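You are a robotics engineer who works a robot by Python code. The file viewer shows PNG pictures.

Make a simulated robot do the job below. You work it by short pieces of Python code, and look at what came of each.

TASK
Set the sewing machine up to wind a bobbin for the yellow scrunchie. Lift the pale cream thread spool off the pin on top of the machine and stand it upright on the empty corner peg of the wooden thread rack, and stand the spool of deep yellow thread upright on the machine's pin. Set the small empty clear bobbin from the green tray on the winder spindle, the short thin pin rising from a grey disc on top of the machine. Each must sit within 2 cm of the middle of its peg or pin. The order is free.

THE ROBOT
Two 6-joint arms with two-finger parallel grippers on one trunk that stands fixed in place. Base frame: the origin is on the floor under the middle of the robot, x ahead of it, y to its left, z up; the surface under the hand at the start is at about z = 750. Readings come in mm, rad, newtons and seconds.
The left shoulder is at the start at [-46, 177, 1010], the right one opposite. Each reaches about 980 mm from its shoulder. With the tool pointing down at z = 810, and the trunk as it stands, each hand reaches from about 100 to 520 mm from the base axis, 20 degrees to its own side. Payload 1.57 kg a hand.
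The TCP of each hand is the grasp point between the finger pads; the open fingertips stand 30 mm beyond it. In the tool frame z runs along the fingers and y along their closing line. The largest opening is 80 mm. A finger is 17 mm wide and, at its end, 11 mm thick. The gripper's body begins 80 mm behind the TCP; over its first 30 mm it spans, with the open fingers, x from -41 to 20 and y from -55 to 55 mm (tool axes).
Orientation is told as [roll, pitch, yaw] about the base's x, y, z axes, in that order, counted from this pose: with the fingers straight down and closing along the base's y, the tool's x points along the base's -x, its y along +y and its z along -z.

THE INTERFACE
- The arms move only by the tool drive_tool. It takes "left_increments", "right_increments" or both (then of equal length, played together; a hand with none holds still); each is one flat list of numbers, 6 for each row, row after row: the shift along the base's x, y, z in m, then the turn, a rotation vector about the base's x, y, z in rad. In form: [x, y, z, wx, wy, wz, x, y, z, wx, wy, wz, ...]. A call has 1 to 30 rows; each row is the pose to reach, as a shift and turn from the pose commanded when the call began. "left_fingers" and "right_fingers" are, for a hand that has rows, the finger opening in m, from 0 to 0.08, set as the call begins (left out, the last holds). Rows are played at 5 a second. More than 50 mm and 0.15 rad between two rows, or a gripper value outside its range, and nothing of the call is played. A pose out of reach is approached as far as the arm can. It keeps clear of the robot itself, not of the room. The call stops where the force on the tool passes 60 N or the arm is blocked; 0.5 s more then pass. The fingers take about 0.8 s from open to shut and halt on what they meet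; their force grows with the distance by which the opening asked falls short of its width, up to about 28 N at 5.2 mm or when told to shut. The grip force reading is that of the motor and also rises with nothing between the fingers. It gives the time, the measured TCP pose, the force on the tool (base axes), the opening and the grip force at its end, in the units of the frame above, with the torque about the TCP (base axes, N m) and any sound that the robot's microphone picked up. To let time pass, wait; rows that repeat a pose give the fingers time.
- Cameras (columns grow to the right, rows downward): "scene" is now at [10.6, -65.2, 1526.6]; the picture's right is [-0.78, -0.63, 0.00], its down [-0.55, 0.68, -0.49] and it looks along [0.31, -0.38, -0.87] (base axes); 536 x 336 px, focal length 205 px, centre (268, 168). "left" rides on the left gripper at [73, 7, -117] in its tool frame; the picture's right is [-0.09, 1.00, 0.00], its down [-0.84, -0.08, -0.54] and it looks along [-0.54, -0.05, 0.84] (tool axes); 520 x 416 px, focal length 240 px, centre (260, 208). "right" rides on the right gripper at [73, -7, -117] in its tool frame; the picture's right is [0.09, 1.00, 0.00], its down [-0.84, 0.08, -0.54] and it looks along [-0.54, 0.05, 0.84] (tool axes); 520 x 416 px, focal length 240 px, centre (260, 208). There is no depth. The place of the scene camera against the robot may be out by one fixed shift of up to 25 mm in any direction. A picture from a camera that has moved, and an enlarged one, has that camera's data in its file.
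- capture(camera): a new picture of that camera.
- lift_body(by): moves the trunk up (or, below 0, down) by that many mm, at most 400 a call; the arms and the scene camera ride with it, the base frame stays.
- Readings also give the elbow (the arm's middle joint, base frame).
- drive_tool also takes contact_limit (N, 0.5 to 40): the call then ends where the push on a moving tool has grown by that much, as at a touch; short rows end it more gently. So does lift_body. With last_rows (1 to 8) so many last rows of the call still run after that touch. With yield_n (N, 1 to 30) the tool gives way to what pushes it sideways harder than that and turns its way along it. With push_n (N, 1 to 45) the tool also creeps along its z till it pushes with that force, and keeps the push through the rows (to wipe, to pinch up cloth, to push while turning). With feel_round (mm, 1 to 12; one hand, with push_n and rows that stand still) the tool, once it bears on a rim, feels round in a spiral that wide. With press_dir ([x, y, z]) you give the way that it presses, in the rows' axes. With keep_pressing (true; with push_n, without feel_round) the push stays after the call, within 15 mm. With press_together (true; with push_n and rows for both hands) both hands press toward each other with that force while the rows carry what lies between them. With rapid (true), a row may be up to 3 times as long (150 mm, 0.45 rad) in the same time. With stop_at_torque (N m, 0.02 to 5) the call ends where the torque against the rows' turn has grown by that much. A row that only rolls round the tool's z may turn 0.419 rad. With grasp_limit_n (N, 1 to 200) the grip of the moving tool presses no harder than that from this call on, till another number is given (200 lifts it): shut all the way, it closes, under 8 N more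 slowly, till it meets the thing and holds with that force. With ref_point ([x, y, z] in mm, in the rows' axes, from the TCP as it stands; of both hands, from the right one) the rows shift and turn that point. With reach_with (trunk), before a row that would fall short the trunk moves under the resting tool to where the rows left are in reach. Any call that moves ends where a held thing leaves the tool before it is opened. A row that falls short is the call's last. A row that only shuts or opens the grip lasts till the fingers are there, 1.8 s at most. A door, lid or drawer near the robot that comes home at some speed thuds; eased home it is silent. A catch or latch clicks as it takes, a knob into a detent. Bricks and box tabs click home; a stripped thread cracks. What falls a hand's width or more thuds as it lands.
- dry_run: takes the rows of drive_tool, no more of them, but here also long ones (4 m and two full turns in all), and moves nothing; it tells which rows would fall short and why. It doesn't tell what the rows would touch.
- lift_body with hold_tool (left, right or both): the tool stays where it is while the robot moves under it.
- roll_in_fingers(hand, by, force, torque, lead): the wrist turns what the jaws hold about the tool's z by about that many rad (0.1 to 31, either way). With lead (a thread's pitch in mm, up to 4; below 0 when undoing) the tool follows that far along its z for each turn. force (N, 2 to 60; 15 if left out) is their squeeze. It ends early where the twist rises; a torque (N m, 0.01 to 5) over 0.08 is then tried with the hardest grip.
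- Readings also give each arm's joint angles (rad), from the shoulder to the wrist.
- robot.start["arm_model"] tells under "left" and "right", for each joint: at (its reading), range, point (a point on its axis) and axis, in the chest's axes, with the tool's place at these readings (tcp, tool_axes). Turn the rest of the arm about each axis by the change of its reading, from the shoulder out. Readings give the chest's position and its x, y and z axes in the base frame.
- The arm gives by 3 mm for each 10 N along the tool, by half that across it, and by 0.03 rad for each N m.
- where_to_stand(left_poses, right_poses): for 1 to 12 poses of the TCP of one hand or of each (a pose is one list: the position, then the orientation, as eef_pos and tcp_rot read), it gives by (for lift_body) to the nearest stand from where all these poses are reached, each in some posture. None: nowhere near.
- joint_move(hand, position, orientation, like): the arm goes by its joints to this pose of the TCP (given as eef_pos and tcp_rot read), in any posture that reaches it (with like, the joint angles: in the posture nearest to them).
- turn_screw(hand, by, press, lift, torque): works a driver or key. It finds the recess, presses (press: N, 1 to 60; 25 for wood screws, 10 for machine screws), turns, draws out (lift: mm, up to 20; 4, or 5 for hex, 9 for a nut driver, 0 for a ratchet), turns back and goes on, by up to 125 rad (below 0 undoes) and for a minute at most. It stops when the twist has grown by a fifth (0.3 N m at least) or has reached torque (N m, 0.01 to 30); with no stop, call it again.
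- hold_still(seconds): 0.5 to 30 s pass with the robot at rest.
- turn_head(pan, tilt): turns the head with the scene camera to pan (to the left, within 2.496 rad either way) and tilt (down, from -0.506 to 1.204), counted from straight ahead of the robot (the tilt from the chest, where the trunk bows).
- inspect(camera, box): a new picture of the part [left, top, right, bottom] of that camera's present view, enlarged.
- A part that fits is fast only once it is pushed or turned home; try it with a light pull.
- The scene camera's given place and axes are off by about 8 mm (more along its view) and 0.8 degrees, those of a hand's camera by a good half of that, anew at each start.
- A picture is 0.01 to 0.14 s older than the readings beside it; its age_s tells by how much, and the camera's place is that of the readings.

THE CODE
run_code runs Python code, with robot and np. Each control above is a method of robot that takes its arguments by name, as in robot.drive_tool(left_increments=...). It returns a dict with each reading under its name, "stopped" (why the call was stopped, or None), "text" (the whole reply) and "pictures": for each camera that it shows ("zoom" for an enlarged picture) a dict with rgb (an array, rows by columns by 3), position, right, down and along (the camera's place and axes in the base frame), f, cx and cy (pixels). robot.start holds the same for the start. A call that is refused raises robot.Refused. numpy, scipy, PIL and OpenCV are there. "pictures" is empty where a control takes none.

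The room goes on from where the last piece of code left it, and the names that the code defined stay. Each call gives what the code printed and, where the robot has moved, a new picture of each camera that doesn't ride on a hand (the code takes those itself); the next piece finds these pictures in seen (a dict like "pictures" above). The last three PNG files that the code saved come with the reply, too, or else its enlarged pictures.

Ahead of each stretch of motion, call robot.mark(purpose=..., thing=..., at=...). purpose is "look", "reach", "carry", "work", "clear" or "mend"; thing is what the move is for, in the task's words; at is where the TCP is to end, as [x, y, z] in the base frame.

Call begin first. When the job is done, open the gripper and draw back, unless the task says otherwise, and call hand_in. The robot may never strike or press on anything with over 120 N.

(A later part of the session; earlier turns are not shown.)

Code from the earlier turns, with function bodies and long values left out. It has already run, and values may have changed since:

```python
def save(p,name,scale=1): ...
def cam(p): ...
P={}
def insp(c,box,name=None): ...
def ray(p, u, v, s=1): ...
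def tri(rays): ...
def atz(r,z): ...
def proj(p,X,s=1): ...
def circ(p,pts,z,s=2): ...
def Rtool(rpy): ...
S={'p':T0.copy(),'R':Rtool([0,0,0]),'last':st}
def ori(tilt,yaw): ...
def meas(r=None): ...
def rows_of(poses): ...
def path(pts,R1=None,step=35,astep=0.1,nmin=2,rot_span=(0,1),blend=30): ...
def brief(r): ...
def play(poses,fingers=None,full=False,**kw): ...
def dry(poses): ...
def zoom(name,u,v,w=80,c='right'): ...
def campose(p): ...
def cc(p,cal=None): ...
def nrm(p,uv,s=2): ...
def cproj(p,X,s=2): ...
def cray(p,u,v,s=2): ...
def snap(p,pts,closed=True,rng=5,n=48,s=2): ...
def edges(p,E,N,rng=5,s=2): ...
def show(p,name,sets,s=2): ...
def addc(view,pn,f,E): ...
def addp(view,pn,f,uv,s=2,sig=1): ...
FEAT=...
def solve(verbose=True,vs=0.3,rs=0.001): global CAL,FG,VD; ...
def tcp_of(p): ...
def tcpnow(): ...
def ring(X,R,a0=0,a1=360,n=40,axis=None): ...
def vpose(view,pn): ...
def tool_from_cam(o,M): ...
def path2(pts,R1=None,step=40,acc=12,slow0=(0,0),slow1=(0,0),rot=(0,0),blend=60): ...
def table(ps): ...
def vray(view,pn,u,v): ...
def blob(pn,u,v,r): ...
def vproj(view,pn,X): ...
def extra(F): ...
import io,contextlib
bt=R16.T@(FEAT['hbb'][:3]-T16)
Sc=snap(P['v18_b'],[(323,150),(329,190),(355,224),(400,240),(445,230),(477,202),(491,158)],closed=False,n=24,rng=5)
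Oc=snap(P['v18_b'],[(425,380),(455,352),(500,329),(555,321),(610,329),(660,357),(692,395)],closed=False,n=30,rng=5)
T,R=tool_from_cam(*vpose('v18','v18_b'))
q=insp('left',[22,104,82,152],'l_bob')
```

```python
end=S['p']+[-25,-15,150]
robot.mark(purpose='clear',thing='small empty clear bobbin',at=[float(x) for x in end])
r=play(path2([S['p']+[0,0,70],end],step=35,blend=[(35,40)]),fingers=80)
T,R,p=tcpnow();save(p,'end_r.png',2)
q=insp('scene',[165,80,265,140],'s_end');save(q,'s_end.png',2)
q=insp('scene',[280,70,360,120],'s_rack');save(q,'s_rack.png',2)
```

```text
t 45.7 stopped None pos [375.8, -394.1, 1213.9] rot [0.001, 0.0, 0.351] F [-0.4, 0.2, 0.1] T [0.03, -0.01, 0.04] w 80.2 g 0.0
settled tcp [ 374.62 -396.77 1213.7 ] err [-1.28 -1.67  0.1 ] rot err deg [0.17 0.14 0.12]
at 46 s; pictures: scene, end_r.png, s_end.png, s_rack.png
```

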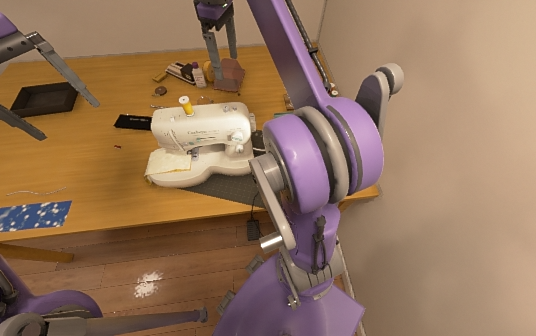

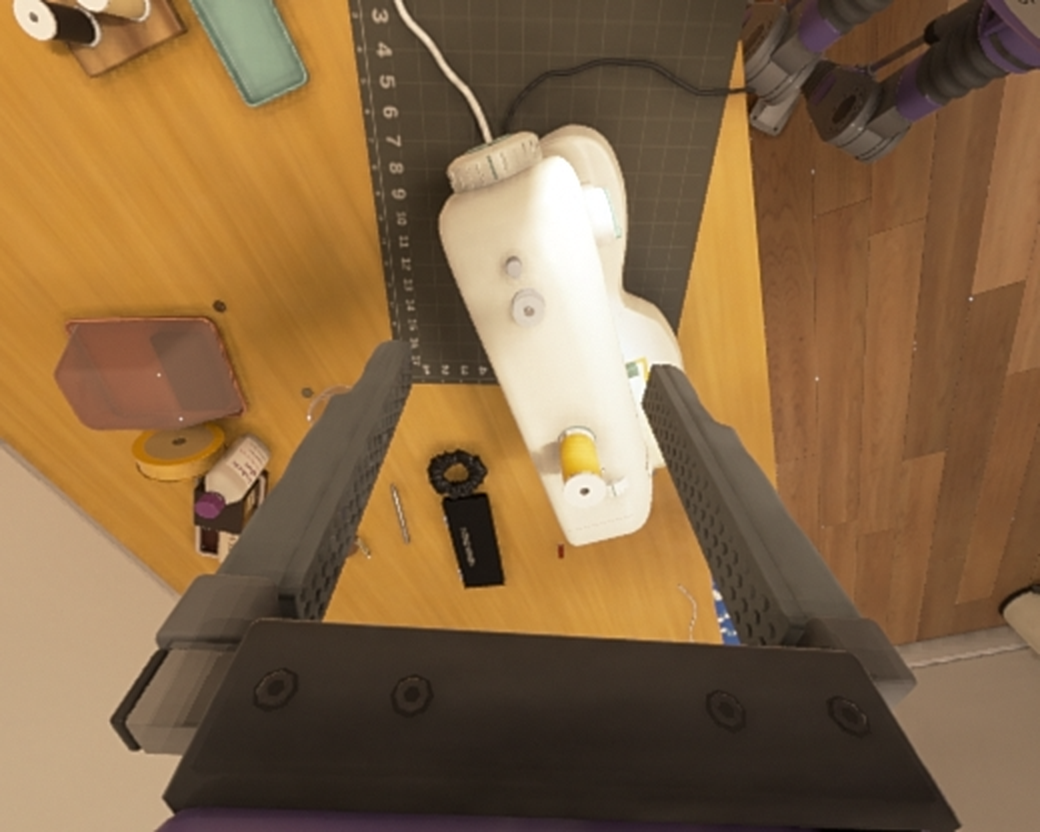

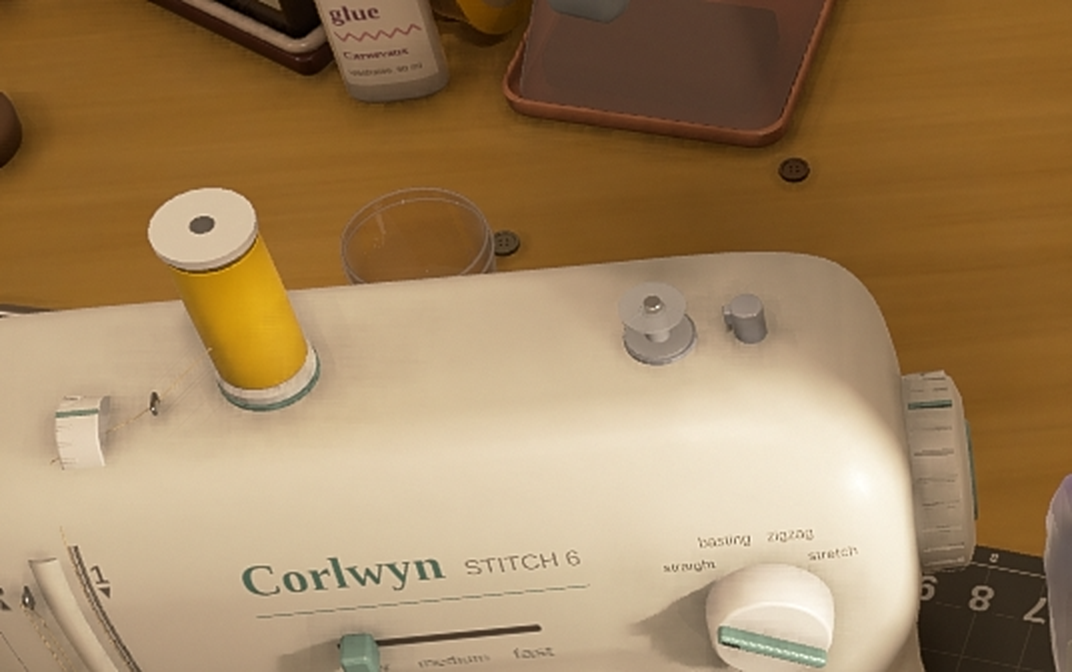

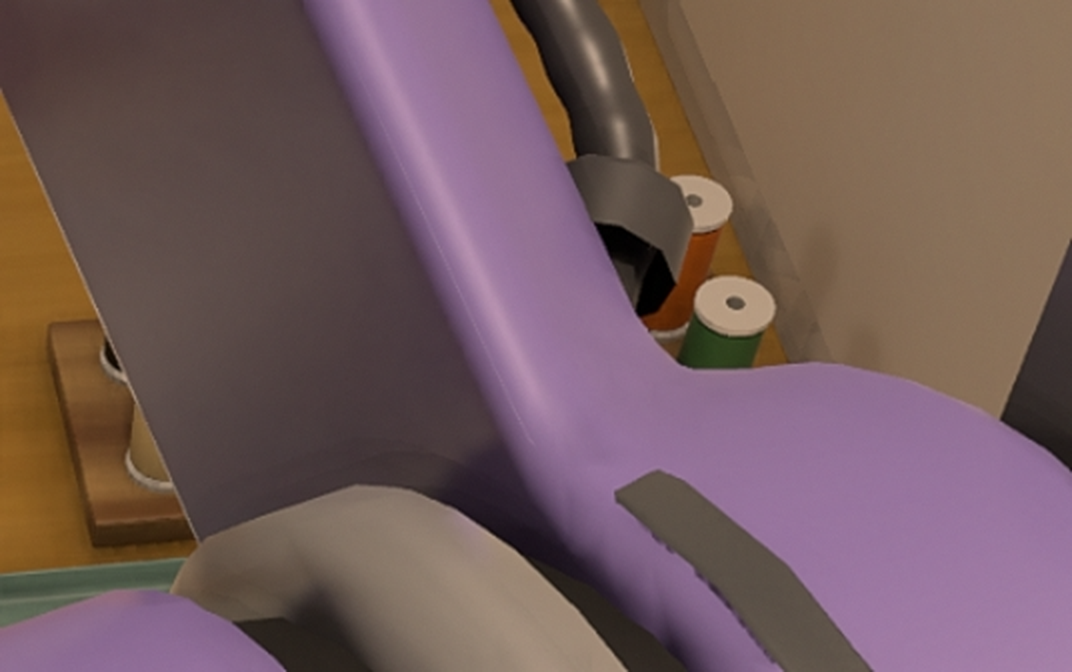

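Request:
hand_in()

```text
Handed in.
```

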